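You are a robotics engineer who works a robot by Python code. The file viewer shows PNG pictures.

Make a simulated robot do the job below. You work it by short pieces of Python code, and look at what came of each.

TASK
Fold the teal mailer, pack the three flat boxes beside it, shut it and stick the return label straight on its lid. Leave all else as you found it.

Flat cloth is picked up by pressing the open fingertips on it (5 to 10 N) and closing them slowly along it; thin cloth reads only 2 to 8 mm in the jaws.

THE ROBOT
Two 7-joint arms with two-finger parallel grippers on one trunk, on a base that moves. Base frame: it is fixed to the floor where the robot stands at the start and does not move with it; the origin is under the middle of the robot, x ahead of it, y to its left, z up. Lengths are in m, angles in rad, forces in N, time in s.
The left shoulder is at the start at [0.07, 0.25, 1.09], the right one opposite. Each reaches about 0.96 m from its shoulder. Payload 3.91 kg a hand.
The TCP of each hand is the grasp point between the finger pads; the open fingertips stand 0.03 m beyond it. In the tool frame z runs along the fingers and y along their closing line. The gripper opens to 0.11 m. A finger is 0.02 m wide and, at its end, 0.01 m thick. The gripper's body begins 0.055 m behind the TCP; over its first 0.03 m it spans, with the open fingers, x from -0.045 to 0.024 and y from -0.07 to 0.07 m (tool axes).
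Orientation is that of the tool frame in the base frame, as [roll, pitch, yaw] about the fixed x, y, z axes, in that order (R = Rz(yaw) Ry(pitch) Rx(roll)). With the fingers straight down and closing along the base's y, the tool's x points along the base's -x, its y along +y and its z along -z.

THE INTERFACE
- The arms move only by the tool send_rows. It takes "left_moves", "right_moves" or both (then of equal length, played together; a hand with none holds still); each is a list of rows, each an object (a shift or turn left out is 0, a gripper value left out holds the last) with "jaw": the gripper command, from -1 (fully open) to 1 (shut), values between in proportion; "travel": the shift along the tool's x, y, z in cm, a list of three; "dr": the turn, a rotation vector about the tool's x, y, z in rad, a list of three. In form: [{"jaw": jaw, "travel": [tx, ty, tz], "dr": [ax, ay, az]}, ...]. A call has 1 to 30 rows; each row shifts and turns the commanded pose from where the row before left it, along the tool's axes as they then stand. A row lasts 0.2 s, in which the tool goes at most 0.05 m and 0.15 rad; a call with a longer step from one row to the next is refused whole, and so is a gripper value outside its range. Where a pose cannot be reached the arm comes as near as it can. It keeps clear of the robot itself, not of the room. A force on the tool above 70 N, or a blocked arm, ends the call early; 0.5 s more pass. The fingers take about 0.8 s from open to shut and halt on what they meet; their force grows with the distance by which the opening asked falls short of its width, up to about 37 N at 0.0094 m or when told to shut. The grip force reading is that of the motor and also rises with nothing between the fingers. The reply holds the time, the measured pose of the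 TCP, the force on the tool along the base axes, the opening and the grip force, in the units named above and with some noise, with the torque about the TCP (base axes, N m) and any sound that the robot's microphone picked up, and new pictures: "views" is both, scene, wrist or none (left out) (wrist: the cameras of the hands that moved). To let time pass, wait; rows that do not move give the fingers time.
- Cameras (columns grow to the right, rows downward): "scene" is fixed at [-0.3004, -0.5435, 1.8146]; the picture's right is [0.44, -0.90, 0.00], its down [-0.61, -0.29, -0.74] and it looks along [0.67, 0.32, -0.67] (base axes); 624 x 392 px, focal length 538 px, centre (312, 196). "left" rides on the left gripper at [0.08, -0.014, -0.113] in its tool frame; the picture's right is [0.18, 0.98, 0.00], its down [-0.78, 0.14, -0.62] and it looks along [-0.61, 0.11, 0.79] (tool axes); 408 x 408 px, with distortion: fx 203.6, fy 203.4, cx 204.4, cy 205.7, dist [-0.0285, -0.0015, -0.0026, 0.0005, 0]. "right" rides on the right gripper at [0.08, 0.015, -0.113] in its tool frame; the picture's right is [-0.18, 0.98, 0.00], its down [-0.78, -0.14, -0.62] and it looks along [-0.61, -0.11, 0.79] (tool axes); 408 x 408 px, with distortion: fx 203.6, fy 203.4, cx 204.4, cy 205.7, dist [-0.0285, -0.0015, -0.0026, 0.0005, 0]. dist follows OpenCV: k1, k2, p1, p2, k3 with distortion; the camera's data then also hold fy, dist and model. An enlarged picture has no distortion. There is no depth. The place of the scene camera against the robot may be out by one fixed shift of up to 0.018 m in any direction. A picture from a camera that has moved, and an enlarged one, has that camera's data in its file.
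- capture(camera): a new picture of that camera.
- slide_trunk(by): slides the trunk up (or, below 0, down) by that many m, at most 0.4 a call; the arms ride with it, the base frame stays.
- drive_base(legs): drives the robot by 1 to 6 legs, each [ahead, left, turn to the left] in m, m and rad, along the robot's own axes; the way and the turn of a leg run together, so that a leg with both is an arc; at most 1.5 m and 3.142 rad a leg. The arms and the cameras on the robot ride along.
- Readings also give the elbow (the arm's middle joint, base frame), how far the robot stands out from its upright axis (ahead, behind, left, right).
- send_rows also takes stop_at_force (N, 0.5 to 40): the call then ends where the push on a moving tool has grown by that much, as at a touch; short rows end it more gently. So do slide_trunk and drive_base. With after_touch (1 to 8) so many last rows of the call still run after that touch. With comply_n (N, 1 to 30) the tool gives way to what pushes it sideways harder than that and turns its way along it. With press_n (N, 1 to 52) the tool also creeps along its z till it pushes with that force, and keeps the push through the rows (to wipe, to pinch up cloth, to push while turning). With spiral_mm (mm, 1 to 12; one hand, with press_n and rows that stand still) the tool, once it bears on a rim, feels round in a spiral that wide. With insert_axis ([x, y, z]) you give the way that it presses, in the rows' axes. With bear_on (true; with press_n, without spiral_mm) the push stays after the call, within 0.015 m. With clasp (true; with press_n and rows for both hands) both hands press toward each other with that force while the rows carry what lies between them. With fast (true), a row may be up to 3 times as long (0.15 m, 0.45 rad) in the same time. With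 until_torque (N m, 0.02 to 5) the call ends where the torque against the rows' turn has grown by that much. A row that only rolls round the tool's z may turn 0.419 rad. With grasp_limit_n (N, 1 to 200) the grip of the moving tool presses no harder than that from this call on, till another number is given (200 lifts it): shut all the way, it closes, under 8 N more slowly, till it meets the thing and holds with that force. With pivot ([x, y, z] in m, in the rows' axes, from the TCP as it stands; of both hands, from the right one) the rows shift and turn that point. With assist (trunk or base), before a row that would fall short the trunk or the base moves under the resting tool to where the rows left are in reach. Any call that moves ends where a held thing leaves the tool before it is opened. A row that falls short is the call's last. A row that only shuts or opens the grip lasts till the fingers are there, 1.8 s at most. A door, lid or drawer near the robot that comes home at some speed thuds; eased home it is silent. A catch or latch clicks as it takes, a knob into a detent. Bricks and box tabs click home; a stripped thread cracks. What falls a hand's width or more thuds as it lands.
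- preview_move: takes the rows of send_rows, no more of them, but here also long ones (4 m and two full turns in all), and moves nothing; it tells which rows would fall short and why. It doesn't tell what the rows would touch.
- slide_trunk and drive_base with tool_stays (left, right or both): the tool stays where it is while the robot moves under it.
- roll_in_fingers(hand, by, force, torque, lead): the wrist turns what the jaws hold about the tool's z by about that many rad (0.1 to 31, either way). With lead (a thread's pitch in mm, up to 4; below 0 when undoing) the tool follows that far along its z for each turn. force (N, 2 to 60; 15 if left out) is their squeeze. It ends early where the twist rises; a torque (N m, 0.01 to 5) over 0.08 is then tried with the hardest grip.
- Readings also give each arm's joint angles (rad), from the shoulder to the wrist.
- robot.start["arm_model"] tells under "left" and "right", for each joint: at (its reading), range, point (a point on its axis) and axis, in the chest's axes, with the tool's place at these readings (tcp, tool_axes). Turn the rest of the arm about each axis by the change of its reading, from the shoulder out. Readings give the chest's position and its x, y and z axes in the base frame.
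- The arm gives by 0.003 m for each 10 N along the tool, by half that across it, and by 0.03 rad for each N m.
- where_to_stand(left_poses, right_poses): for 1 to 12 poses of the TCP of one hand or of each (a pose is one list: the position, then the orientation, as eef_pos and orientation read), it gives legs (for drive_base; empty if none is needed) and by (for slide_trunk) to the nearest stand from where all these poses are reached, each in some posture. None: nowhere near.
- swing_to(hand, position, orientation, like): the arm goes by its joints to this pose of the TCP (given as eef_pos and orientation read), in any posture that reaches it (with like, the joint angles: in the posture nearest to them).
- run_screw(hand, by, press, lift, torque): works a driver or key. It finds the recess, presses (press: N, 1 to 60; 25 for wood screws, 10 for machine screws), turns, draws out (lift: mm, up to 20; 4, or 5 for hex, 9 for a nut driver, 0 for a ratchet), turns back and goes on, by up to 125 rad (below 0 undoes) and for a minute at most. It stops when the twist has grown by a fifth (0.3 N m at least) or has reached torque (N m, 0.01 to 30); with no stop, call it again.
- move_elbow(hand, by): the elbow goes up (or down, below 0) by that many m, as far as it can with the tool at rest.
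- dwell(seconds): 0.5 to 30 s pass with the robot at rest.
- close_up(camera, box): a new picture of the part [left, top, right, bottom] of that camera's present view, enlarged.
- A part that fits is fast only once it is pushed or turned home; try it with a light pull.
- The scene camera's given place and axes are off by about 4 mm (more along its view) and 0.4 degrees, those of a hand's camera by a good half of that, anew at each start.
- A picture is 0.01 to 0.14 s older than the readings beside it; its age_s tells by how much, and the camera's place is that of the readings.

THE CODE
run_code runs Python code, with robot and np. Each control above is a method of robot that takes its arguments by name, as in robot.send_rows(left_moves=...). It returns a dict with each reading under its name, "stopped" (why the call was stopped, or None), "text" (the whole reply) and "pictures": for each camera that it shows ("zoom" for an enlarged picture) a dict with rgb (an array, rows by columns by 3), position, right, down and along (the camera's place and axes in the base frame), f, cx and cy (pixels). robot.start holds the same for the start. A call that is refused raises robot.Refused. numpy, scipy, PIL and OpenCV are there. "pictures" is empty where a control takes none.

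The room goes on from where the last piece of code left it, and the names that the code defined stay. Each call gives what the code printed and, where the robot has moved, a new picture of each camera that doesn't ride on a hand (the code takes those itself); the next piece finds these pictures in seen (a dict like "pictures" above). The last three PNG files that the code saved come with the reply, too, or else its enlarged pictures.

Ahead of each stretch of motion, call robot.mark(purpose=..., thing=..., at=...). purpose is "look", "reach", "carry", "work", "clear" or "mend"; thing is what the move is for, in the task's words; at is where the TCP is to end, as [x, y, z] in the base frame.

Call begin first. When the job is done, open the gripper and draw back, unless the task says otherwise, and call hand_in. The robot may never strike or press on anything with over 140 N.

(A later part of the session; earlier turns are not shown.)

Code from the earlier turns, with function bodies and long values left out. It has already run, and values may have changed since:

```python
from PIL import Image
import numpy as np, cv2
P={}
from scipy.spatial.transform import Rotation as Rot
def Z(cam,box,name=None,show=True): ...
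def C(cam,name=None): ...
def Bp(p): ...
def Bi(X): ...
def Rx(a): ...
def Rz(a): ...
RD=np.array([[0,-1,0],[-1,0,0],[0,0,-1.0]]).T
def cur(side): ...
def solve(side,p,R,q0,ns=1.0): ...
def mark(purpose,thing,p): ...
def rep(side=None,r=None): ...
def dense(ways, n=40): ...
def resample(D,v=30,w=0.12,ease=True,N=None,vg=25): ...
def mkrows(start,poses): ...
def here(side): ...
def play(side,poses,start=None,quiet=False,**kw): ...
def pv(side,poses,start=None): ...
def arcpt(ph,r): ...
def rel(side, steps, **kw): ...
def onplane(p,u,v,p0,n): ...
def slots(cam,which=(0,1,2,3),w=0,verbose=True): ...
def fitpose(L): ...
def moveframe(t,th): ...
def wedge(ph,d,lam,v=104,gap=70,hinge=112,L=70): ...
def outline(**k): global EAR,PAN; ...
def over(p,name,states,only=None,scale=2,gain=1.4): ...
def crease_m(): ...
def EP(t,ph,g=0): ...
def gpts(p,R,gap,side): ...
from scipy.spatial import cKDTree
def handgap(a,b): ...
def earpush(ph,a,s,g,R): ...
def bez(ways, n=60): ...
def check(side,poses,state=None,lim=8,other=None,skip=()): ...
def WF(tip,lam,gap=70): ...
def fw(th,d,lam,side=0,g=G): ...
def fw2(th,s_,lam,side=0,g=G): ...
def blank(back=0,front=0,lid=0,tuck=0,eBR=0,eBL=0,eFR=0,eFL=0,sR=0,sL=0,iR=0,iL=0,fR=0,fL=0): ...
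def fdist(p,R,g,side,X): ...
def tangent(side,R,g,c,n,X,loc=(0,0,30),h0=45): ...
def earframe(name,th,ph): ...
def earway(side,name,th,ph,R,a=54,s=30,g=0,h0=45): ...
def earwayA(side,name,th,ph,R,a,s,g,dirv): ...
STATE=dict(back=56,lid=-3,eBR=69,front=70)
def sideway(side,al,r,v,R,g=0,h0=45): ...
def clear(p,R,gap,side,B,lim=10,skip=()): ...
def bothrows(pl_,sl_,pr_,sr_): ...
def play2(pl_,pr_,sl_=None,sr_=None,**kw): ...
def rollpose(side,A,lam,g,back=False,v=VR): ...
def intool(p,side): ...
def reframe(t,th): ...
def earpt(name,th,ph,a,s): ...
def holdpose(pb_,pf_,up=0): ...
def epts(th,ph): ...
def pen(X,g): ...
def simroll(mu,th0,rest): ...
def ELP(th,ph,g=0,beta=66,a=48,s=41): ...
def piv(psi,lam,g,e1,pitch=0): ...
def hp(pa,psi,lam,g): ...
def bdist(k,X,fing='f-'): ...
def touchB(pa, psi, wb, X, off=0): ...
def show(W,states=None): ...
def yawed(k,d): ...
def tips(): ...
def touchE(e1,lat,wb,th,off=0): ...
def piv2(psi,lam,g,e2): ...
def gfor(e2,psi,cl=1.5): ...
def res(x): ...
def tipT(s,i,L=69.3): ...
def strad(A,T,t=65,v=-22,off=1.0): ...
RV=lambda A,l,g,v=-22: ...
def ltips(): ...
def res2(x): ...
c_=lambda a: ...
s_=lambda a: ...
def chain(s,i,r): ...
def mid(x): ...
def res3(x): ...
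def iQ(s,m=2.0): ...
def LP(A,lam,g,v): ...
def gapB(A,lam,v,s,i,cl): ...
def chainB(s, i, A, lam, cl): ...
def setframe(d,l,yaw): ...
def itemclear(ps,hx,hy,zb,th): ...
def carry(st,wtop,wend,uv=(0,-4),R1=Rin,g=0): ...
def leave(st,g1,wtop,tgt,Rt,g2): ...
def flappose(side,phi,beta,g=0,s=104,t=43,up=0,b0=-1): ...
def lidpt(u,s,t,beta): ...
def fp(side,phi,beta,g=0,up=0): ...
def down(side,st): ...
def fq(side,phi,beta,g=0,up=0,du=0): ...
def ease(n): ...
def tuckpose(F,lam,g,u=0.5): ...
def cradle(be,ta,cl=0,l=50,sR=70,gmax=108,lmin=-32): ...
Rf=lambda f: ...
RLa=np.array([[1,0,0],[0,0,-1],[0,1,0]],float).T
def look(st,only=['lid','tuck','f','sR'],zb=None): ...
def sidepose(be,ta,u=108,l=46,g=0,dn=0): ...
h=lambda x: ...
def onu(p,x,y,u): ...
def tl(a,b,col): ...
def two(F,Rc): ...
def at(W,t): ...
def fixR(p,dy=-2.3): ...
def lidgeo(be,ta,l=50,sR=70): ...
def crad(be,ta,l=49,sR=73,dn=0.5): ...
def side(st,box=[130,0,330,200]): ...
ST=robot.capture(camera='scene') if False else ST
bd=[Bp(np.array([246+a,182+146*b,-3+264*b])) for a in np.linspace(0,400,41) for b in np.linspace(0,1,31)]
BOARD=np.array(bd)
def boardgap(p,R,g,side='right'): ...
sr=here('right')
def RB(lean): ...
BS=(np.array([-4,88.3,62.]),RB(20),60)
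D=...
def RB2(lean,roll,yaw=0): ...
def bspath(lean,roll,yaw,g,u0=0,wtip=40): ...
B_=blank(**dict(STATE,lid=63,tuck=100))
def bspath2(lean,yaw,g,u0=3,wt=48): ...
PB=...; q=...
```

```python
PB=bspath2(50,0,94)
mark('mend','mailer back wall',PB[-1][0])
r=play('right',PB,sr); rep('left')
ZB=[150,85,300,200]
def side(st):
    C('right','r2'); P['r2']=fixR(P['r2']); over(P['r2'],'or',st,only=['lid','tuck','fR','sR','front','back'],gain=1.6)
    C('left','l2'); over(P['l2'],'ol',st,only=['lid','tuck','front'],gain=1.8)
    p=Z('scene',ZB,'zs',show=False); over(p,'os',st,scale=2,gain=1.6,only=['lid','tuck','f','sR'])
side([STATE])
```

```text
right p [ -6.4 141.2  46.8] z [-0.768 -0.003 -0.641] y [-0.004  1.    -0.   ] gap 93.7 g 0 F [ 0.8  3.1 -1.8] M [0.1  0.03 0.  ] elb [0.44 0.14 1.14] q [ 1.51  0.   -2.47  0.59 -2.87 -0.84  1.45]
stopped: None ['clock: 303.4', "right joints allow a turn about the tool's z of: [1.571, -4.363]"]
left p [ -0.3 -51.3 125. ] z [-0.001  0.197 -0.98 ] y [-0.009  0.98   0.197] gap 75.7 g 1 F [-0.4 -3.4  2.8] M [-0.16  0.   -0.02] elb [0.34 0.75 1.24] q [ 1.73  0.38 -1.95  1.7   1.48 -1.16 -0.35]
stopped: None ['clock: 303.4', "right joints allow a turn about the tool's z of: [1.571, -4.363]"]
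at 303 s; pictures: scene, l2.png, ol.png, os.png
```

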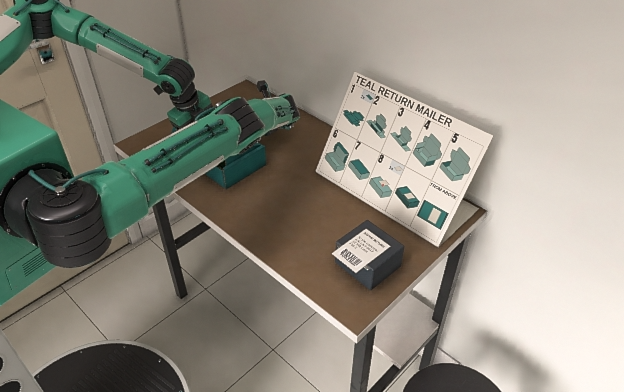

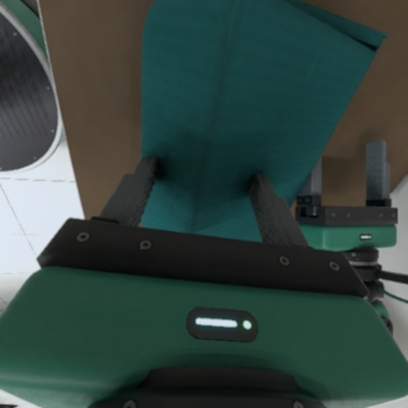

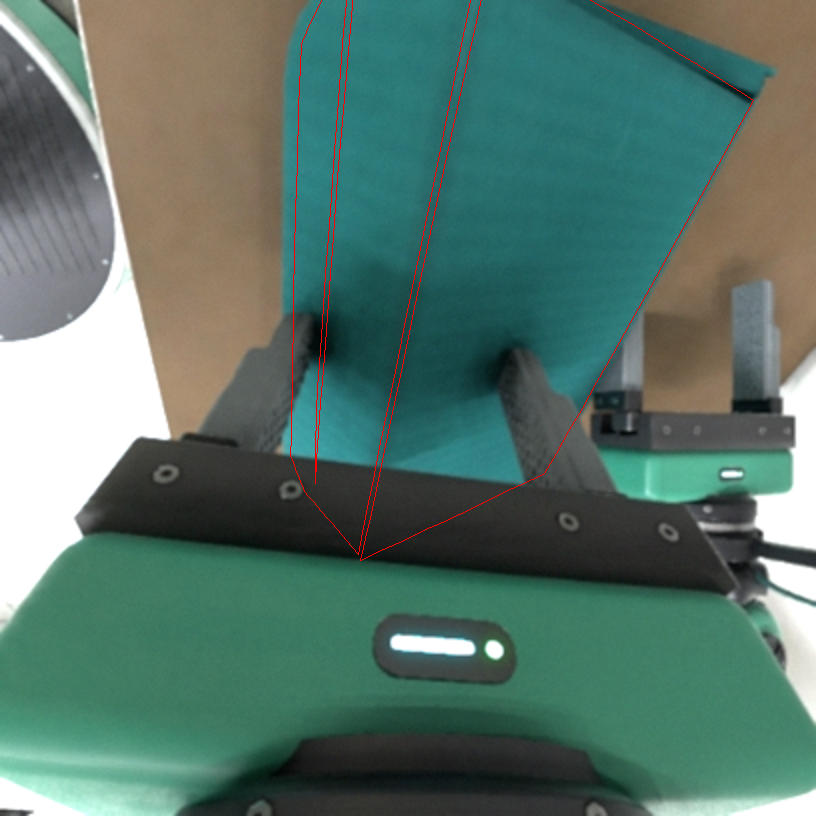

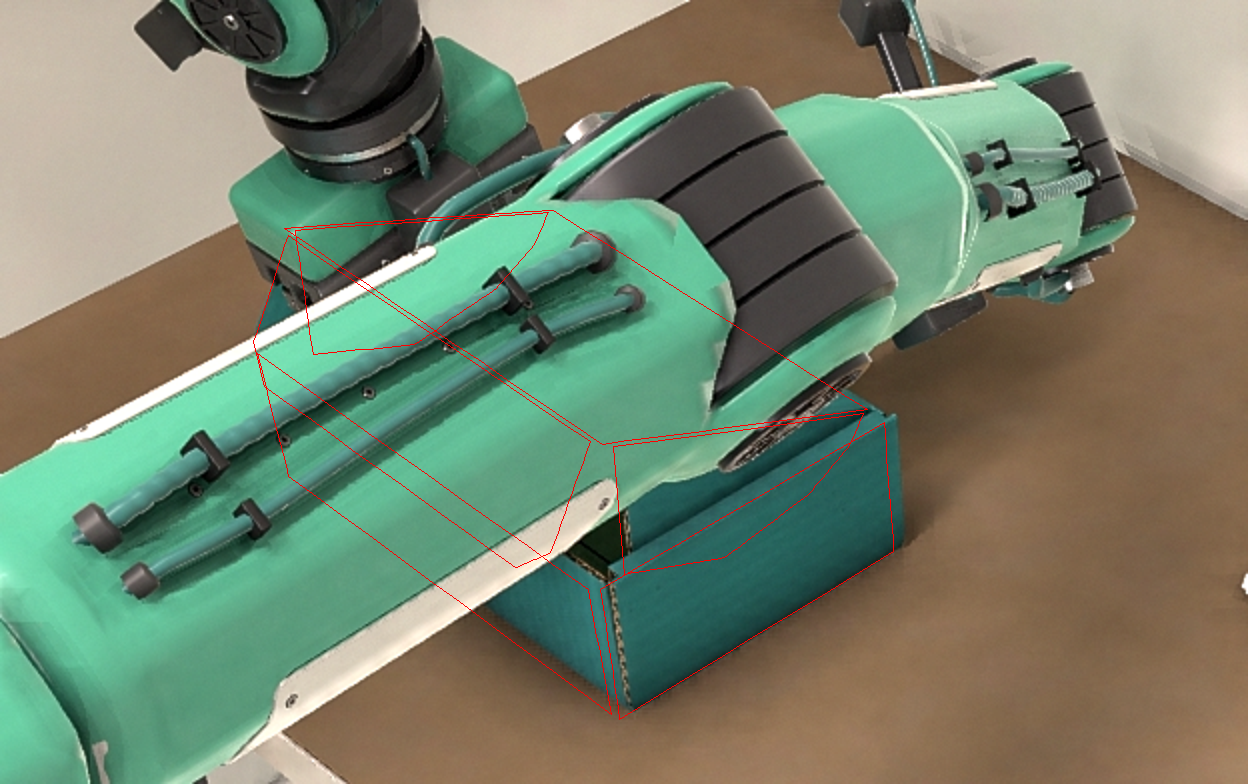

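```python
def fpose(be,ta,lam,g,l=41.7):
    F=lidgeo(be,ta,l)[0]; return tuckpose(F,lam,g,u=0)
sl=(np.array([-0.1,-51.3,124.5]),cur('left')[1],75.5)
W=[sl,fpose(65,86,13,78),fpose(63,93,13.5,79),fpose(62,101,13.5,79),fpose(62,110,13.5,79)]
PL=resample(dense(W),v=4,w=0.04,vg=4)
for a in PL: print(np.round(a[0],1),np.round(a[1][:,2],2),round(a[2],1))
mark('work','mailer tuck flap',PL[-1][0])
r=play('left',PL,sl,stop_at_force=12); rep('right')
C('left','l2'); over(P['l2'],'ol',[dict(STATE,lid=63,tuck=106)],only=['lid','tuck','front'],gain=1.8)
p=Z('left',[110,0,280,170],'z3',show=False); Image.fromarray(np.clip(p['rgb']*2.2,0,255).astype(np.uint8)).resize((816,816),Image.BICUBIC).save('z3b.png')
```

```text
[ -0.1 -50.2 126. ] [-0.    0.2  -0.98] 76.1
[ -0.  -47.9 129. ] [-0.    0.22 -0.98] 77.4
[ -0.  -45.1 131.3] [-0.    0.23 -0.97] 78.3
[ -0.  -41.9 133.2] [-0.    0.23 -0.97] 78.9
[ -0.  -38.3 133.6] [ 0.    0.23 -0.97] 79.0
[ -0.  -34.6 133.5] [ 0.    0.23 -0.97] 79.0
[ -0.  -31.  132.6] [ 0.    0.23 -0.97] 79.0
[ -0.  -29.2 132.1] [ 0.    0.23 -0.97] 79.0
left p [  0.8 -30.9 131.9] z [-0.002  0.23  -0.973] y [-0.003  0.973  0.23 ] gap 78.6 g 3 F [ 0.3 -3.9  1.1] M [-0.24 -0.01  0.02] elb [0.35 0.74 1.24] q [ 1.73  0.36 -1.95  1.65  1.47 -1.14 -0.38]
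stopped: None ['clock: 305.3', "left joints allow a turn about the tool's z of: [2.618, -3.491]"]
right p [ -6.2 141.2  47.3] z [-0.768 -0.005 -0.641] y [-0.005  1.    -0.002] gap 93.7 g 0 F [0.4 3.8 0.5] M [-0.    0.04 -0.01] elb [0.44 0.14 1.14] q [ 1.5  -0.   -2.47  0.58 -2.87 -0.85  1.45]
stopped: None ['clock: 305.3', "left joints allow a turn about the tool's z of: [2.618, -3.491]"]
at 305 s; pictures: scene, l2.png, ol.png, z3b.png
```

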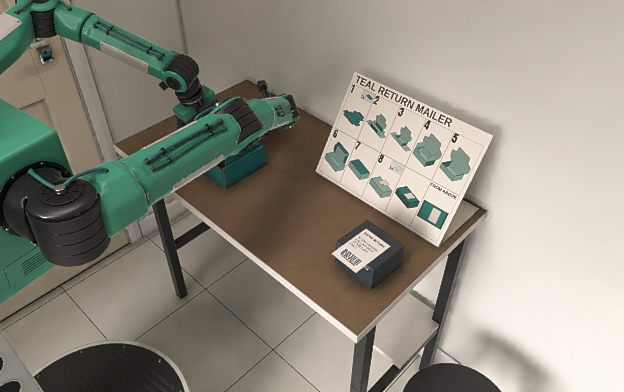

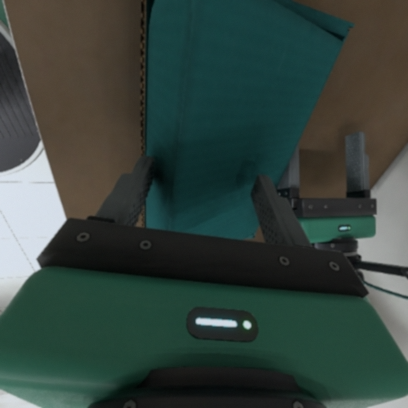

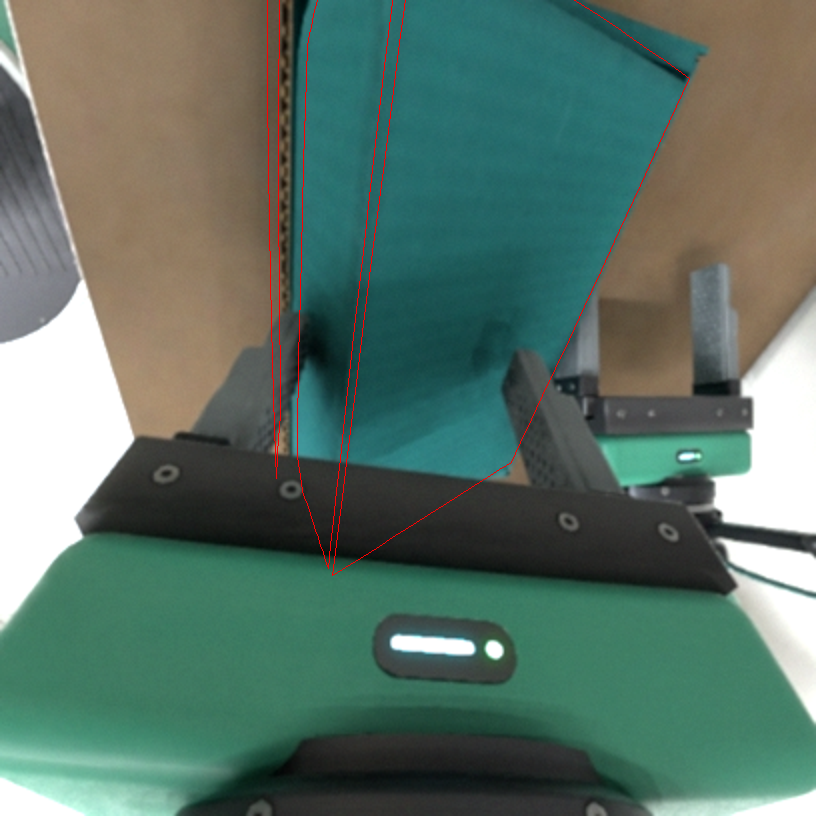

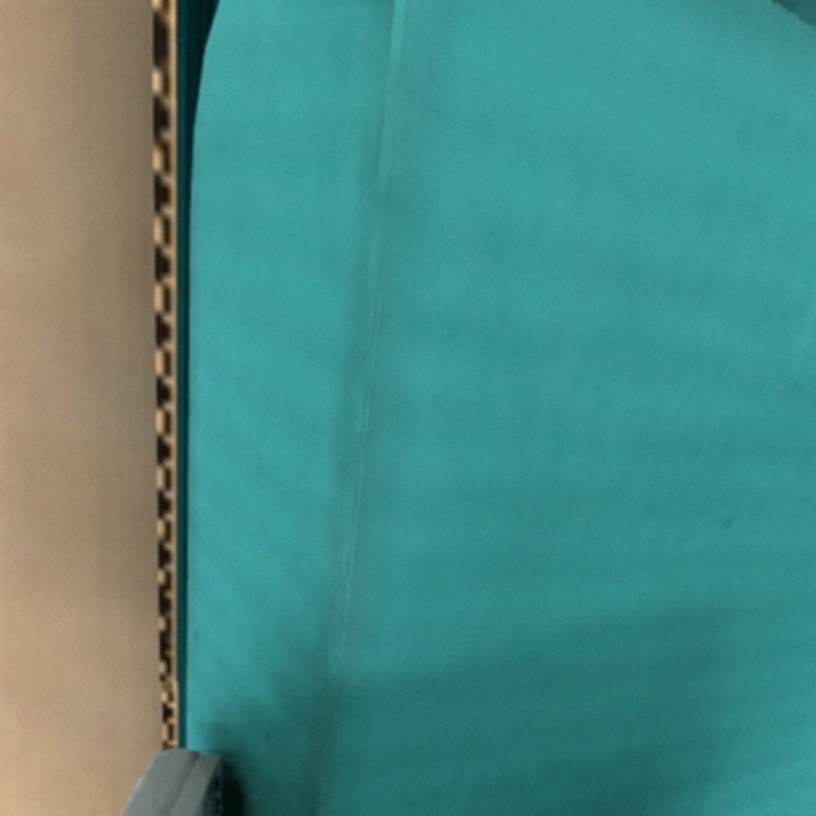

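```python
W=[PL[-1],fpose(63.5,111,13.5,79),fpose(66,110.5,13.5,79),fpose(69,108,13.5,79),fpose(71.5,105.5,13.5,79)]
PL2=resample(dense(W),v=5,w=0.04,vg=4)
for a in PL2: print(np.round(a[0],1),np.round(a[1][:,2],2),round(a[2],1))
mark('work','mailer lid',PL2[-1][0])
r=play('left',PL2,PL[-1],stop_at_force=8); rep('right')
C('left','l2'); over(P['l2'],'ol',[dict(STATE,lid=72,tuck=102)],only=['lid','tuck','front'],gain=1.8)
p=Z('left',[110,0,280,170],'z3',show=False); Image.fromarray(np.clip(p['rgb']*2.2,0,255).astype(np.uint8)).resize((816,816),Image.BICUBIC).save('z3b.png')
p=Z('scene',ZB,'zs',show=False); Image.fromarray(np.clip(p['rgb']*1.8,0,255).astype(np.uint8)).resize((1248,784),Image.BICUBIC).save('zs2.png')
```

```text
[ -0.  -29.1 129.8] [ 0.    0.23 -0.97] 79.0
[ -0.  -29.8 125.1] [ 0.    0.23 -0.97] 79.0
[ -0.  -31.1 120.6] [ 0.    0.23 -0.97] 79.0
[ -0.  -32.7 116.2] [ 0.    0.23 -0.97] 79.0
[ -0.  -34.3 111.7] [ 0.    0.23 -0.97] 79.0
[ -0.  -35.1 109.5] [ 0.    0.23 -0.97] 79.0
left p [ -0.4 -35.3 108.3] z [-0.003  0.233 -0.972] y [-0.003  0.972  0.233] gap 78.5 g 2 F [ 0.1 -2.   1.6] M [-0.17 -0.   -0.01] elb [0.35 0.74 1.23] q [ 1.7   0.36 -1.97  1.65  1.42 -1.12 -0.36]
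stopped: None ['clock: 306.8', "left joints allow a turn about the tool's z of: [2.618, -3.491]"]
right p [ -6.3 141.1  47.3] z [-0.768 -0.005 -0.641] y [-0.005  1.    -0.002] gap 93.7 g 0 F [-0.8  3.7  0.1] M [0.   0.03 0.  ] elb [0.44 0.14 1.14] q [ 1.5  -0.   -2.47  0.58 -2.87 -0.85  1.45]
stopped: None ['clock: 306.8', "left joints allow a turn about the tool's z of: [2.618, -3.491]"]
at 307 s; pictures: scene, ol.png, z3b.png, zs2.png
```

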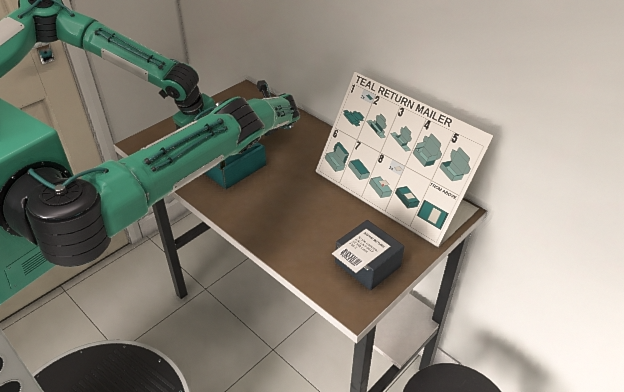

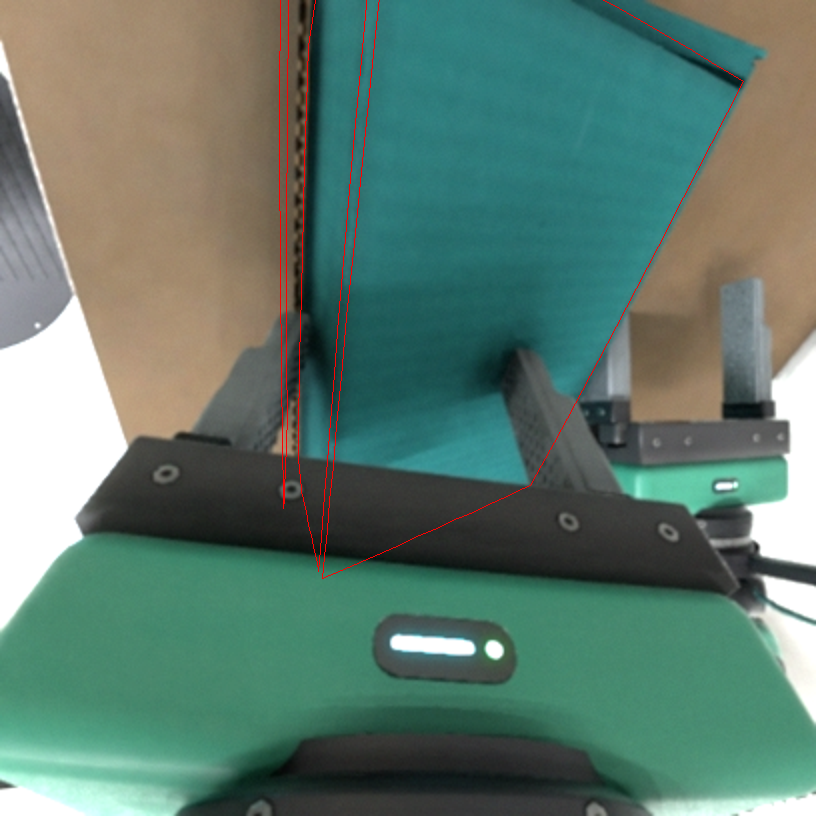

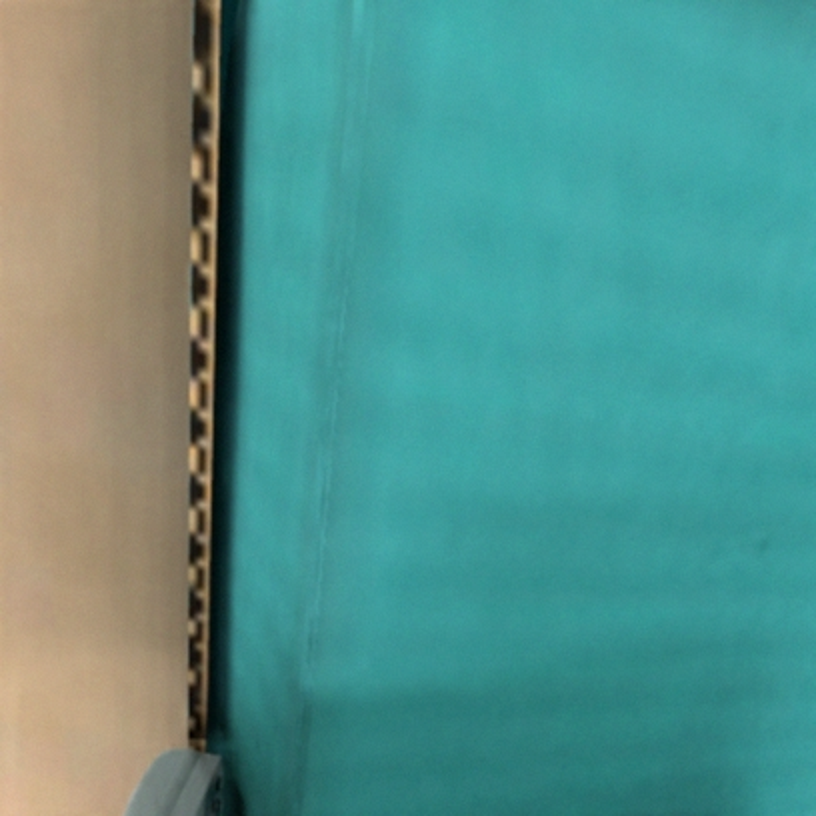

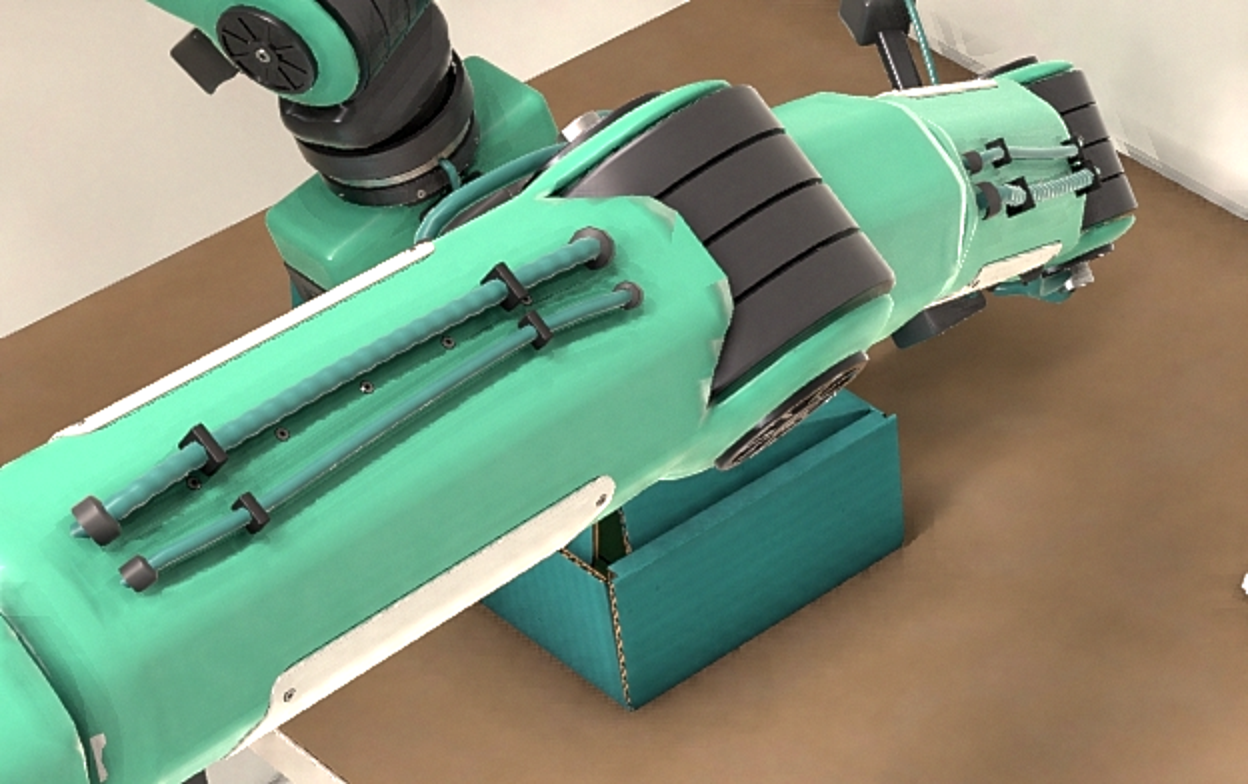

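```python
def rearpose(Rc,lam,g): 
    Rc=np.array(Rc,float); return tuckpose(Rc-g*np.array([c_(lam),s_(lam)]),lam,g,u=0)
sl=here('left')
W=[sl,rearpose((8.5,89),12,90),rearpose((6.5,87),11,98),rearpose((4.5,80),10,98),rearpose((3.5,73),10,98),rearpose((3.5,67.3),10,98)]
PL3=resample(dense(W),v=5,w=0.04,vg=10)
for a in PL3: print(np.round(a[0],1),np.round(a[0]+a[1]@[0,-a[2]/2,30],1),round(a[2],1))
mark('work','mailer lid',PL3[-1][0])
r=play('left',PL3,sl,stop_at_force=16); rep('right')
C('left','l2'); over(P['l2'],'ol',[dict(STATE,lid=91,tuck=90)],only=['lid','front'],gain=1.8)
p=Z('scene',ZB,'zs',show=False); Image.fromarray(np.clip(p['rgb']*1.8,0,255).astype(np.uint8)).resize((1248,784),Image.BICUBIC).save('zs2.png')
```

```text
[ -0.2 -37.5 108.6] [ -0.2 -71.2  70. ] 82.8
[ -0.  -42.  108.9] [  0.  -80.   70.2] 90.3
[ -0.  -46.2 107.5] [ -0.  -87.7  68.7] 96.4
[ -0.  -48.2 103.9] [  0.  -90.9  65.5] 98.0
[ -0.  -49.2  99.5] [  0.  -92.2  61.4] 98.0
[ -0.  -49.8  95.1] [  0.  -92.9  57. ] 98.0
[ -0.  -50.   90.6] [  0.  -93.   52.5] 98.0
[ -0.  -50.   88.3] [  0.  -93.   50.3] 98.0
left p [ -0.2 -49.1  92.4] z [ 0.     0.187 -0.982] y [-0.008  0.982  0.187] gap 98.2 g 0 F [-0.9 -1.6  4. ] M [0.23 0.03 0.08] elb [0.35 0.74 1.22] q [ 1.67  0.36 -1.98  1.66  1.44 -1.12 -0.35]
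stopped: None ['clock: 308.8', "left joints allow a turn about the tool's z of: [2.618, -3.316]"]
right p [ -6.2 138.6  48. ] z [-0.768 -0.006 -0.64 ] y [-0.005  1.    -0.003] gap 94.0 g 0 F [ 1.2 -0.4  0. ] M [-0.01 -0.    0.01] elb [0.44 0.14 1.14] q [ 1.5  -0.   -2.47  0.58 -2.87 -0.85  1.45]
stopped: None ['clock: 308.8', "left joints allow a turn about the tool's z of: [2.618, -3.316]"]
at 309 s; pictures: scene, l2.png, ol.png, zs2.png
```

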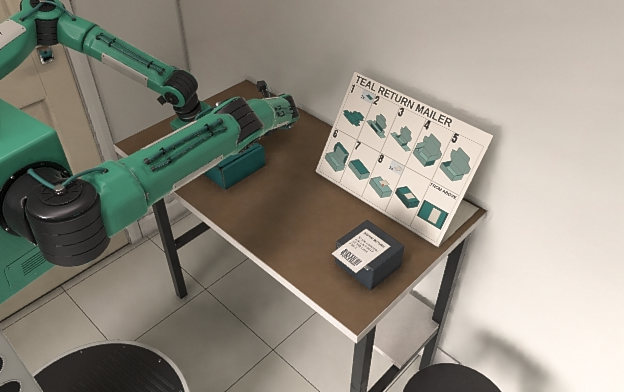

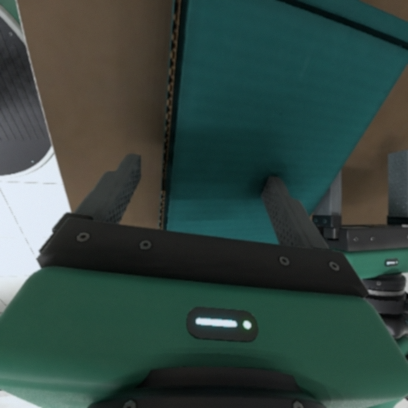

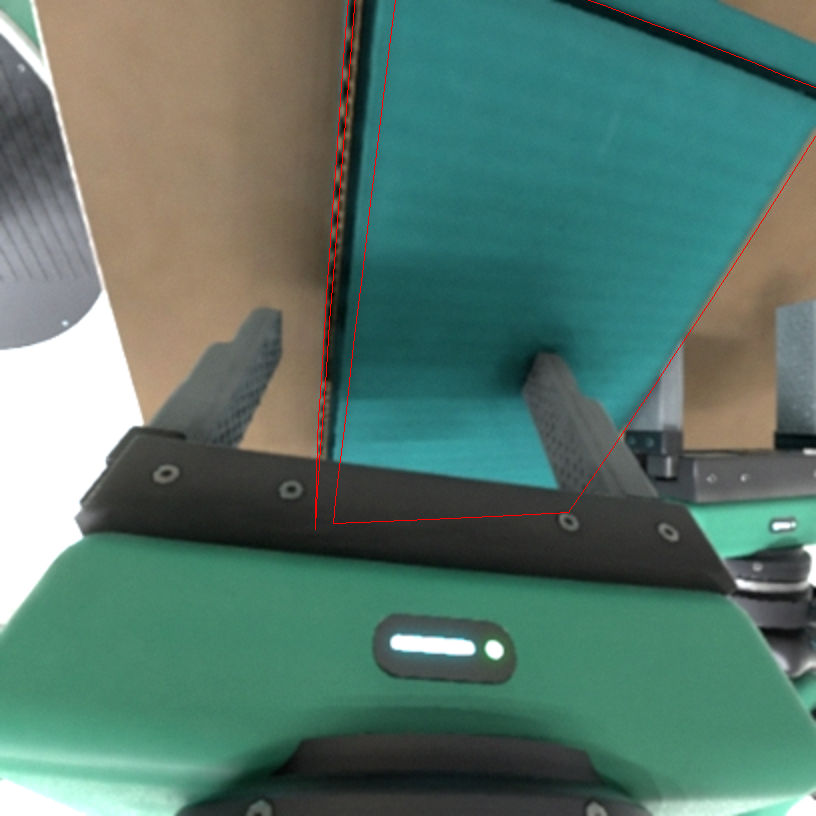

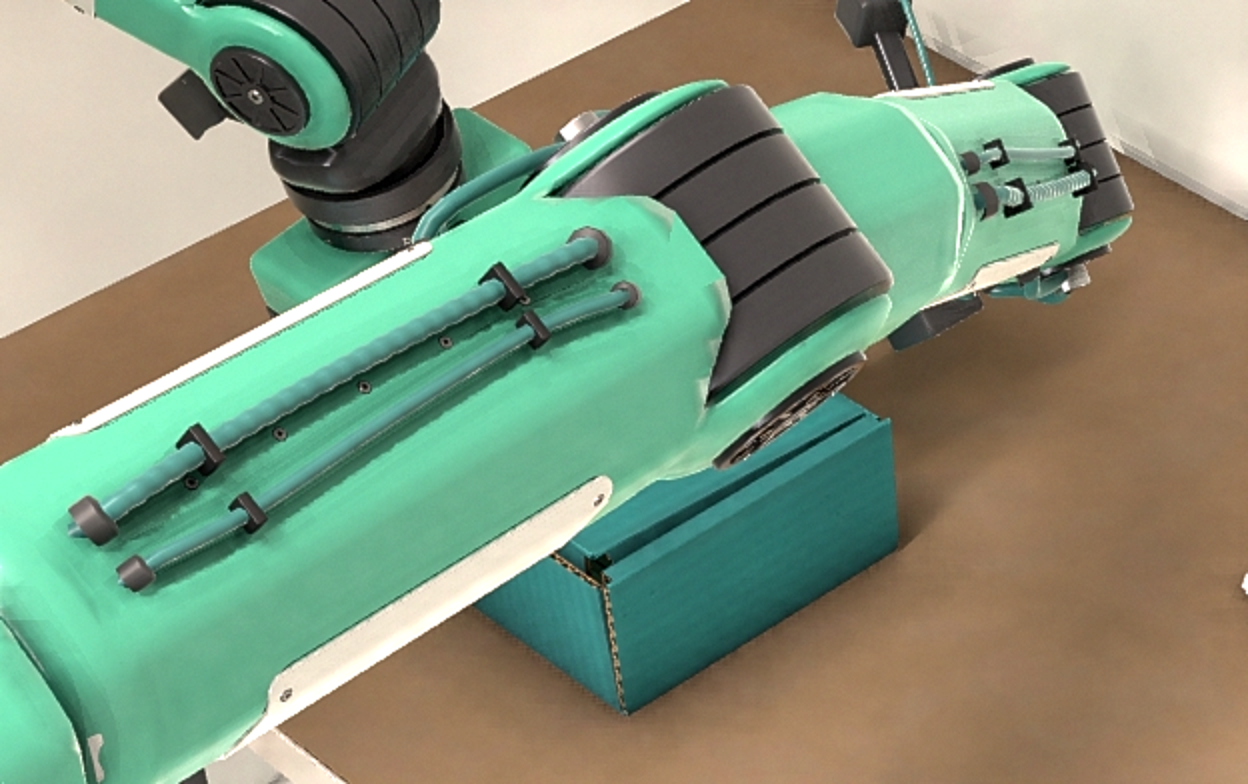

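```python
mark('work','mailer lid',cur('left')[0]+[0,0,-5])
r=rel('left',[[0,0,-2],[0,0,-2],[0,0,-1.5],[0,0,0]],stop_at_force=12)
pl,Rl=cur('left'); print('rear tip',pl+Rl@[0,49,30])
p=Z('scene',[200,135,270,195],'zs',show=False); Image.fromarray(np.clip(p['rgb']*1.8,0,255).astype(np.uint8)).resize((1248,784),Image.BICUBIC).save('zs2.png')
C('left','l2')
```

```text
left p [  0.8 -49.3  86.2] z [ 0.     0.187 -0.982] y [-0.008  0.982  0.187] gap 98.3 g 0 F [0.1 0.3 5.4] M [0.28 0.03 0.  ] elb [0.35 0.74 1.22] q [ 1.66  0.36 -1.98  1.66  1.43 -1.11 -0.35]
stopped: None ['clock: 309.8', "left joints allow a turn about the tool's z of: [2.618, -3.491]"]
rear tip [ 0.3855  4.4857 65.9402]
at 310 s; pictures: scene, zs2.png, l2.png
```

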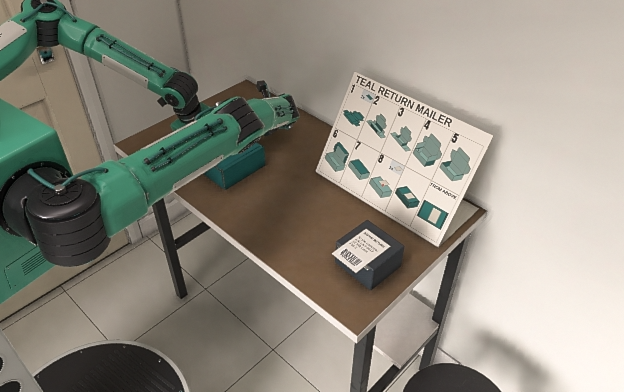

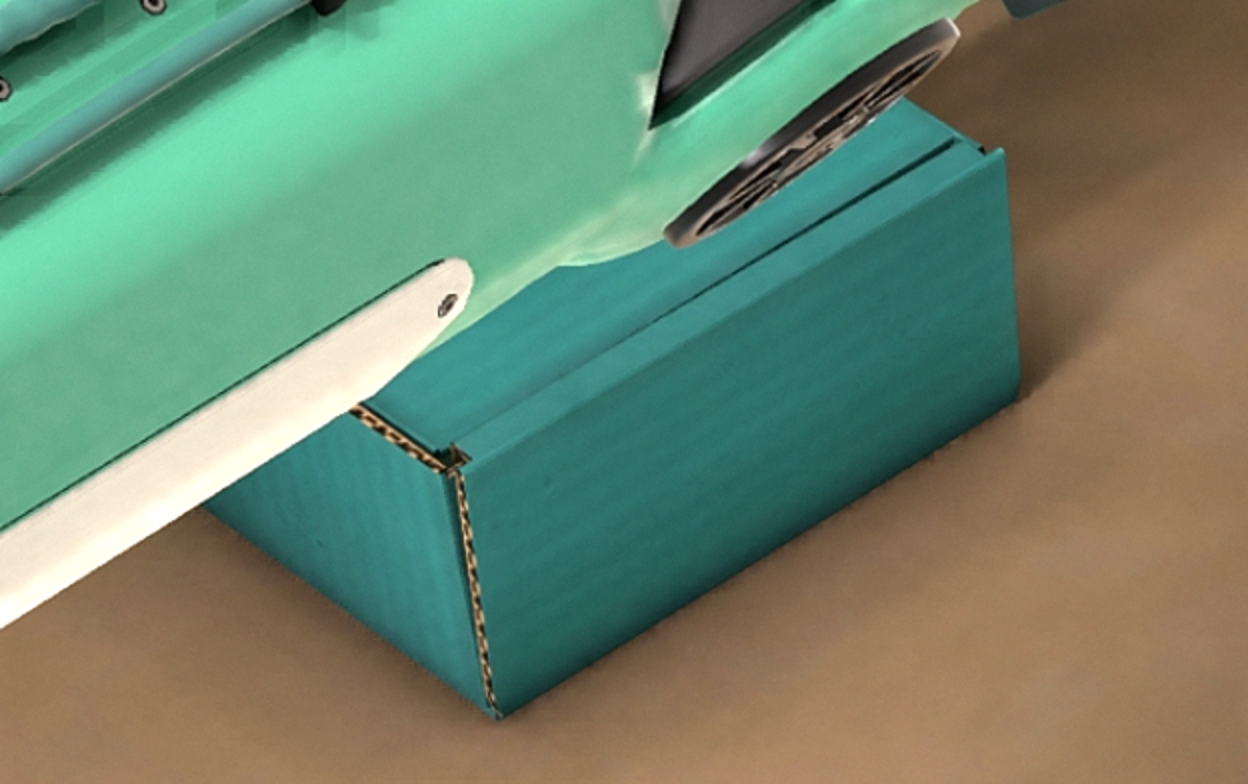

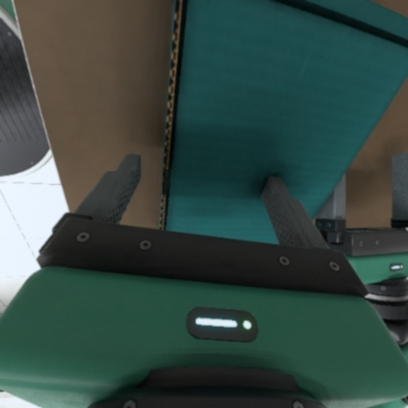

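```python
STATE.update(lid=92,tuck=90)
p=Z('scene',[315,212,425,296],'zl',show=False); Image.fromarray(np.clip(p['rgb']*1.2,0,255).astype(np.uint8)).resize((1248,784),Image.BICUBIC).save('zl.png')
p=Z('scene',[380,170,470,245],'zi',show=False); Image.fromarray(np.clip(p['rgb']*1.2,0,255).astype(np.uint8)).resize((1248,784),Image.BICUBIC).save('zi.png')
print([k for k in P])
```

```text
['l0', 'r0', 's0', 'a1', 'a2', 'a3', 'b1', 'b2', 'b3', 'c1', 'c2', 'c3', 'b4', 'b5', 'b6', 'd1', 'd2', 'd3', 'g1', 'g2', 'r0f', 'l0f', 'l1', 'r1', 'ra', 'rb', 'zl', 'zr', 'z2', 'zs', 'zb', 'r2', 'zs3', 'l2', 'z3', 'zi']
at 310 s; pictures: zl.png, zi.png
```

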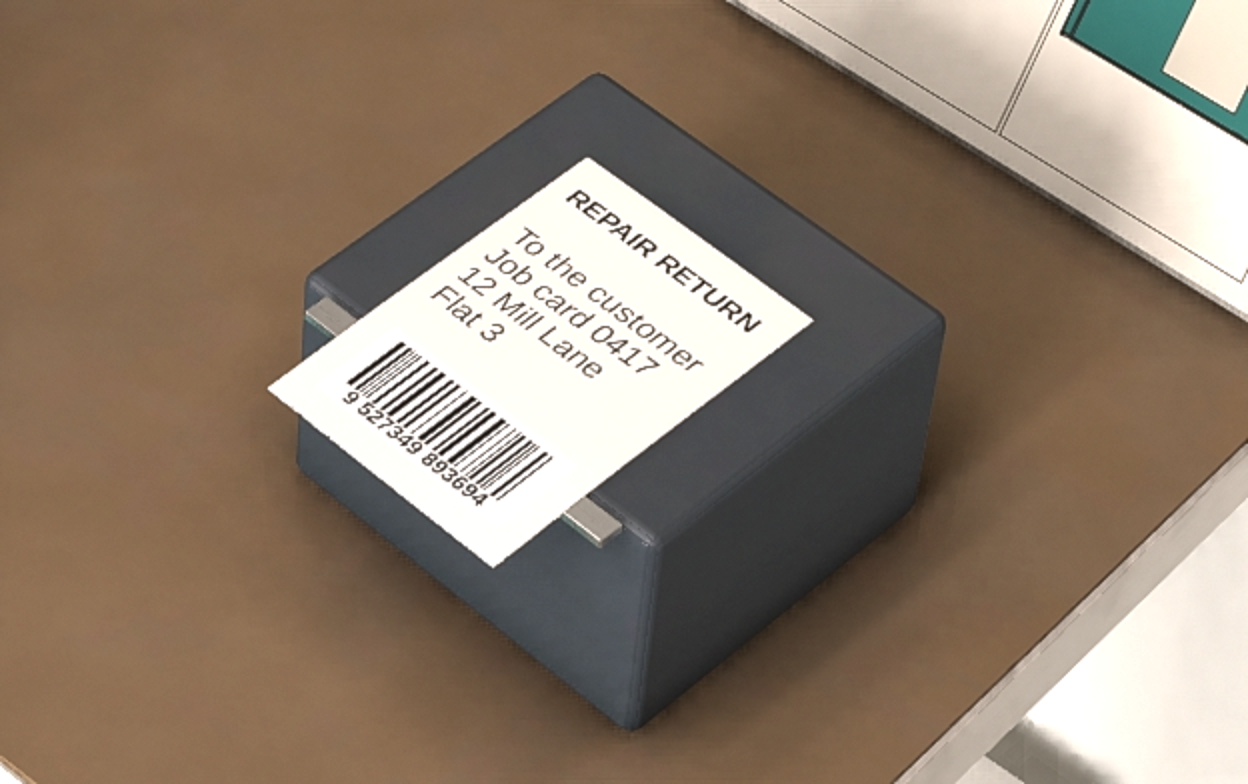

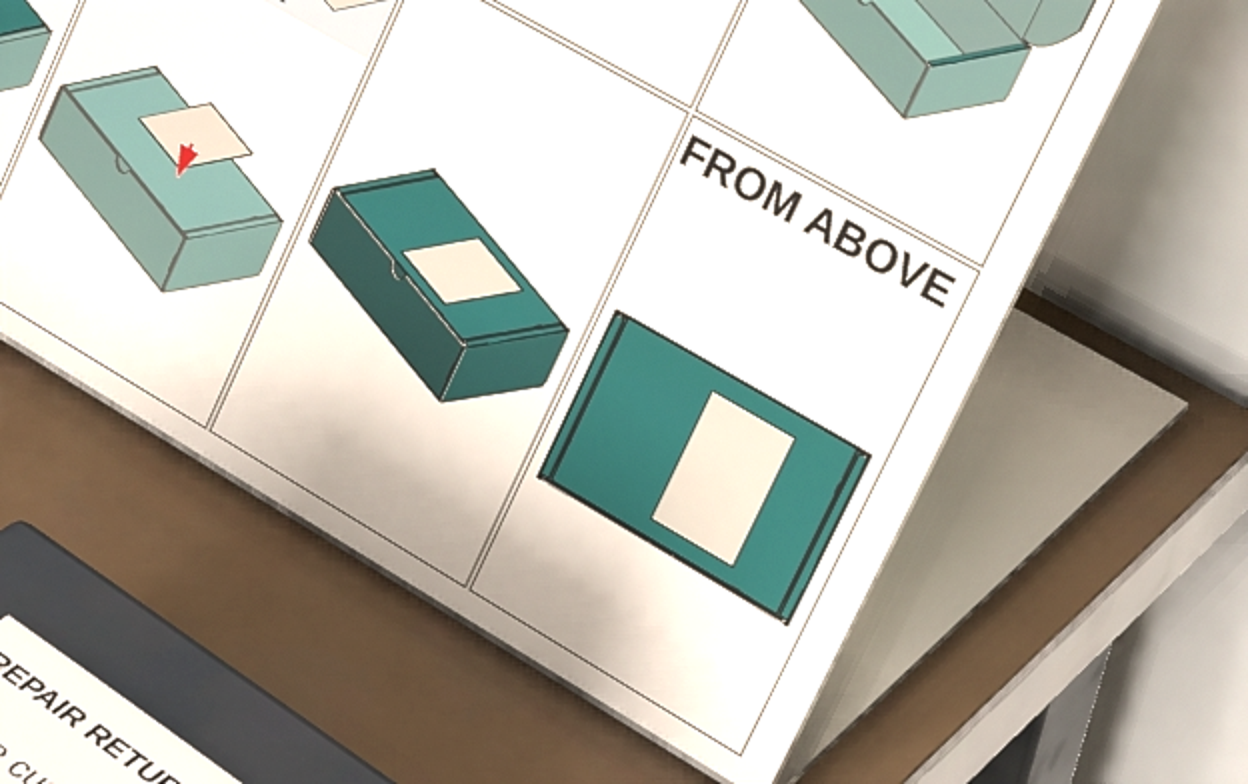

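```python
p=P['zl']
def onw(p,x,y,w): return np.round(onplane(p,h(x),h(y),[0,0,w],[0,0,1]),1)
print('bottom FR',onw(p,633,731,-3),'bottom FL',onw(p,298,466,-3),'bottom BR',onw(p,917,505,-3))
for w in(74,77,80):
    X=[onw(p,*a,w) for a in[(587,158),(812,321),(495,567),(267,389)]]
    print(w,[x[:2].tolist() for x in X],'size',[round(np.linalg.norm(X[i]-X[(i+1)%4]),1) for i in range(4)],'yaw',np.degrees(np.arctan2(*(X[1]-X[0]+X[2]-X[3])[1::-1])).round(2),np.degrees(np.arctan2(*(X[0]-X[3]+X[1]-X[2])[1::-1])).round(2))
    print('   top FR',onw(p,655,543,w-1.5),'top FL',onw(p,306,278,w-1.5),'top BR',onw(p,946,318,w-1.5),'bar',onw(p,604,538,w-1),onw(p,305,312,w-1))
# label position in the board's top view
import cv2
Hm=cv2.getPerspectiveTransform(np.float32([(617,311),(871,455),(789,625),(538,477)]),np.float32([(-116.5,76),(116.5,76),(116.5,-76),(-116.5,-76)]))
print(cv2.perspectiveTransform(np.float32([[(713,391),(796,438),(734,567),(652,519)]]),Hm))
```

```text
bottom FR [626.5 -54.8  -3. ] bottom FL [509.3 -49.6  -3. ] bottom BR [632.8  52.3  -3. ]
74 [[535.6, 27.6], [611.3, 23.6], [606.0, -90.0], [529.9, -86.7]] size [np.float64(75.8), np.float64(113.7), np.float64(76.2), np.float64(114.4)] yaw -2.75 87.24
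   top FR [627.7 -57.   72.5] top FL [511.2 -52.   72.5] top BR [633.7  48.7  72.5] bar [618.3 -64.6  73. ] [519.  -60.9  73. ]
77 [[537.3, 25.3], [612.8, 21.3], [607.5, -92.0], [531.6, -88.7]] size [np.float64(75.6), np.float64(113.4), np.float64(76.0), np.float64(114.1)] yaw -2.76 87.23
   top FR [629.1 -59.1  75.5] top FL [513.  -54.1  75.5] top BR [635.1  46.3  75.5] bar [619.7 -66.7  76. ] [520.7 -63.   76. ]
80 [[539.0, 22.9], [614.2, 18.9], [609.0, -94.0], [533.3, -90.7]] size [np.float64(75.3), np.float64(113.0), np.float64(75.8), np.float64(113.7)] yaw -2.77 87.24
   top FR [630.5 -61.2  78.5] top FL [514.7 -56.2  78.5] top BR [636.5  43.9  78.5] bar [621.2 -68.8  79. ] [522.5 -65.1  79. ]
[[[-18.0867  57.8167]
  [ 57.7283  58.0137]
  [ 57.7347 -58.0248]
  [-17.8989 -58.1166]]]
at 310 s; pictures: none, as the robot has not moved
```

```python
LY=-2.76; RLg=Rz(LY)@RLa; LF=np.array([568,-88.4,74.])      # middle of the label's free edge
def labpose(depth,g,dw=0): return (LF+RLg[:,2]*(depth-30)+[0,0,dw],RLg,g)
sr=here('right'); sl=here('left')
Rm=lambda f:sr[1]@Rot.from_rotvec(f*Rot.from_matrix(sr[1].T@RLg).as_rotvec()).as_matrix()
pre=labpose(-22,30)
D=bez([sr,(sr[0]+[40,12,70],sr[1],90),(np.array([190,130,175.]),Rm(.08),80),(np.array([300,-40,170.]),Rm(.5),50),(np.array([420,-215,130.]),Rm(.9),30),(pre[0]+[-10,-50,4],RLg,30),pre],n=120)
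PR4=resample(D,v=42,w=0.135,vg=30)
RLd=Rz(-90)@RD; LW=(np.array([20,25,172.]),RLd,0)
D=bez([sl,(sl[0]+[0,-2,45],sl[1],98),(sl[0]+[5,5,80],Rx(5)@RLd,70),LW],n=60)
PL4=resample(D,v=22,w=0.1,vg=22)
print(len(PR4),len(PL4))
q=np.array(ST['right_joint angles'])
for a in PR4[::2]+[PR4[-1]]:
    q,e,el_=solve('right',a[0],a[1],q); print(np.round(a[0]),np.round(a[1][:,2],2),np.round(q,2),round(e,3),np.round(el_,2),round(boardgap(*a)))
check('right',PR4,lim=15,other=LW); check('left',PL4,lim=8)
pv('right',PR4)
rest=[labpose(19,30),(labpose(19,0)[0]+[0,-15,45],RLg,0),(np.array([300,-95,135.]),Rx(-7)@RLa,0),(np.array([20,-70,110.]),Rx(-12)@RLa,0),(np.array([20,-68,90.]),Rx(-12)@RLa,0),(np.array([20,-130,100.]),Rx(-12)@RLa,0)]
pv('right',PR4[1::2]+[PR4[-1]]+rest)
```

```text
23 8
[  6. 141.  64.] [-0.77 -0.   -0.64] [ 1.54  0.01 -2.53  0.63 -2.78 -0.86  1.42] 0.0 [0.45 0.14 1.16] 68
[ 70. 129. 109.] [-0.82  0.04 -0.57] [ 1.69  0.23 -2.49  0.97 -2.71 -0.75  1.35] 0.0 [0.45 0.05 1.22] 75
[137.  96. 133.] [-0.89  0.15 -0.44] [ 1.74  0.5  -2.39  1.3  -2.59 -0.6   1.23] 0.0 [ 0.43 -0.05  1.24] 90
[191.  58. 144.] [-0.91  0.28 -0.3 ] [ 1.68  0.76 -2.24  1.55 -2.46 -0.47  1.09] 0.0 [ 0.38 -0.14  1.21] 123
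[237.  19. 147.] [-0.89  0.42 -0.16] [ 1.48  1.   -2.    1.74 -2.28 -0.38  0.91] 0.0 [ 0.32 -0.21  1.16] 150
[281. -19. 146.] [-0.83  0.56 -0.05] [ 1.09  1.17 -1.62  1.89 -2.02 -0.35  0.66] 0.0 [ 0.25 -0.26  1.11] 185
[323. -56. 142.] [-0.72  0.7   0.04] [ 0.75  1.27 -1.36  2.02 -1.69 -0.47  0.41] 0.0 [ 0.19 -0.28  1.09] 218
[366. -92. 135.] [-0.57  0.81  0.09] [ 0.52  1.35 -1.25  2.11 -1.51 -0.69  0.35] 0.0 [ 0.16 -0.29  1.1 ] 249
[ 410. -125.  125.] [-0.4   0.91  0.11] [ 0.34  1.41 -1.2   2.18 -1.41 -0.92  0.41] 0.0 [ 0.13 -0.3   1.12] 276
[ 459. -153.  111.] [-0.22  0.97  0.09] [ 0.19  1.47 -1.18  2.21 -1.32 -1.13  0.53] 0.0 [ 0.12 -0.31  1.13] 301
[ 520. -168.   91.] [-0.04  1.    0.04] [ 0.11  1.52 -1.18  2.19 -1.21 -1.27  0.73] 0.0 [ 0.11 -0.31  1.15] 314
[ 565. -140.   74.] [0.05 1.   0.  ] [ 0.13  1.52 -1.15  2.08 -1.12 -1.22  0.87] 0.0 [ 0.11 -0.31  1.15] 284
[ 565. -140.   74.] [0.05 1.   0.  ] [ 0.12  1.52 -1.15  2.08 -1.12 -1.22  0.87] 0.0 [ 0.11 -0.31  1.15] 284
right rows 23 hands 50 {'f-/back': (5.0, 1), 'f-/lid': (7.0, 1), 'F-/back': (1.0, 0), 'F-/lid': (3.0, 0), 'rail/back': (13.0, 0), 'rail/lid': (13.0, 0), 'hous/back': (8.0, 0), 'hous/lid': (9.0, 0)}
left rows 8 hands 53 {'f+/lid': (6.0, 0)}
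every row is in reach
every row is in reach
at 310 s; pictures: scene
```

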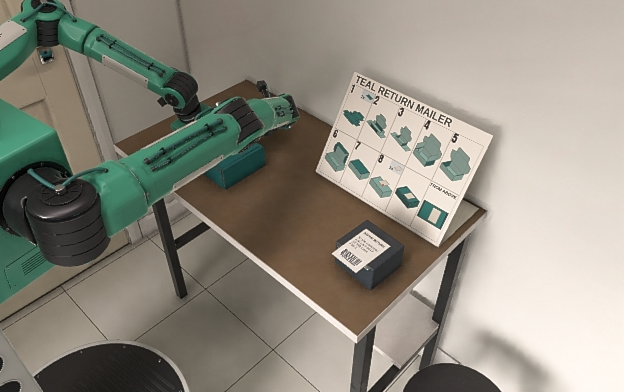

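```python
D=bez([sr,(sr[0]+[15,35,45],sr[1],90),(np.array([170,135,185.]),Rm(.08),80),(np.array([300,-40,175.]),Rm(.5),50),(np.array([420,-215,130.]),Rm(.9),30),(pre[0]+[-10,-50,4],RLg,30),pre],n=120)
PR4=resample(D,v=42,w=0.135,vg=30)
def dispgap(p,R,g):
    X=gpts(p,R,g,'right'); e=np.maximum(np.maximum(np.array([508,-90,-3])-X,X-np.array([634,52,76])),0); return np.linalg.norm(e,axis=1).min()
print([round(dispgap(*a)) for a in PR4]); check('right',PR4,lim=15,other=LW); print(min(boardgap(*a) for a in PR4))
t=pv('right',PR4)['text']
assert min(dispgap(*a) for a in PR4)>12 and 'every row' in t
mark('reach','return label',labpose(19,0)[0])
r=play2(PL4,PR4,sl,sr)
C('right','r3'); C('left','l3')
p=Z('scene',ZB,'zs',show=False); Image.fromarray(np.clip(p['rgb']*1.6,0,255).astype(np.uint8)).resize((1248,784),Image.BICUBIC).save('zs2.png')
```

```text
[309, 282, 249, 209, 165, 128, 100, 75, 53, 49, 62, 70, 71, 69, 68, 70, 71, 53, 41, 46, 37, 20]
right rows 22 hands 51 {'f-/back': (12.0, 0), 'f-/lid': (14.0, 0), 'F-/back': (7.0, 0), 'F-/lid': (9.0, 0), 'hous/back': (13.0, 0), 'hous/lid': (14.0, 0)}
63.834714929934464
every row is in reach
left p [ 21.1  24.  168.7] z [ 0.002 -0.007 -1.   ] y [ 0.003  1.    -0.007] gap 26.0 g 0 F [ 0.3 -0.7  0.2] M [ 0.01 -0.04  0.02] elb [0.37 0.68 1.23] q [ 1.7   0.2  -1.86  1.23  1.78 -1.37 -0.72]
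right p [ 565.3 -143.3   72.3] z [ 0.053  0.999 -0.   ] y [ 0.001 -0.    -1.   ] gap 30.3 g 0 F [ 0.   0.  -0.9] M [-0.03  0.02  0.03] elb [ 0.11 -0.31  1.15] q [ 0.34  1.52 -1.38  2.1  -1.11 -1.25  0.86]
stopped: None ['clock: 314.8', "left joints allow a turn about the tool's z of: [2.269, -3.84]", "right joints allow a turn about the tool's z of: [2.094, -3.84]"]
at 315 s; pictures: scene, r3.png, l3.png, zs2.png
```

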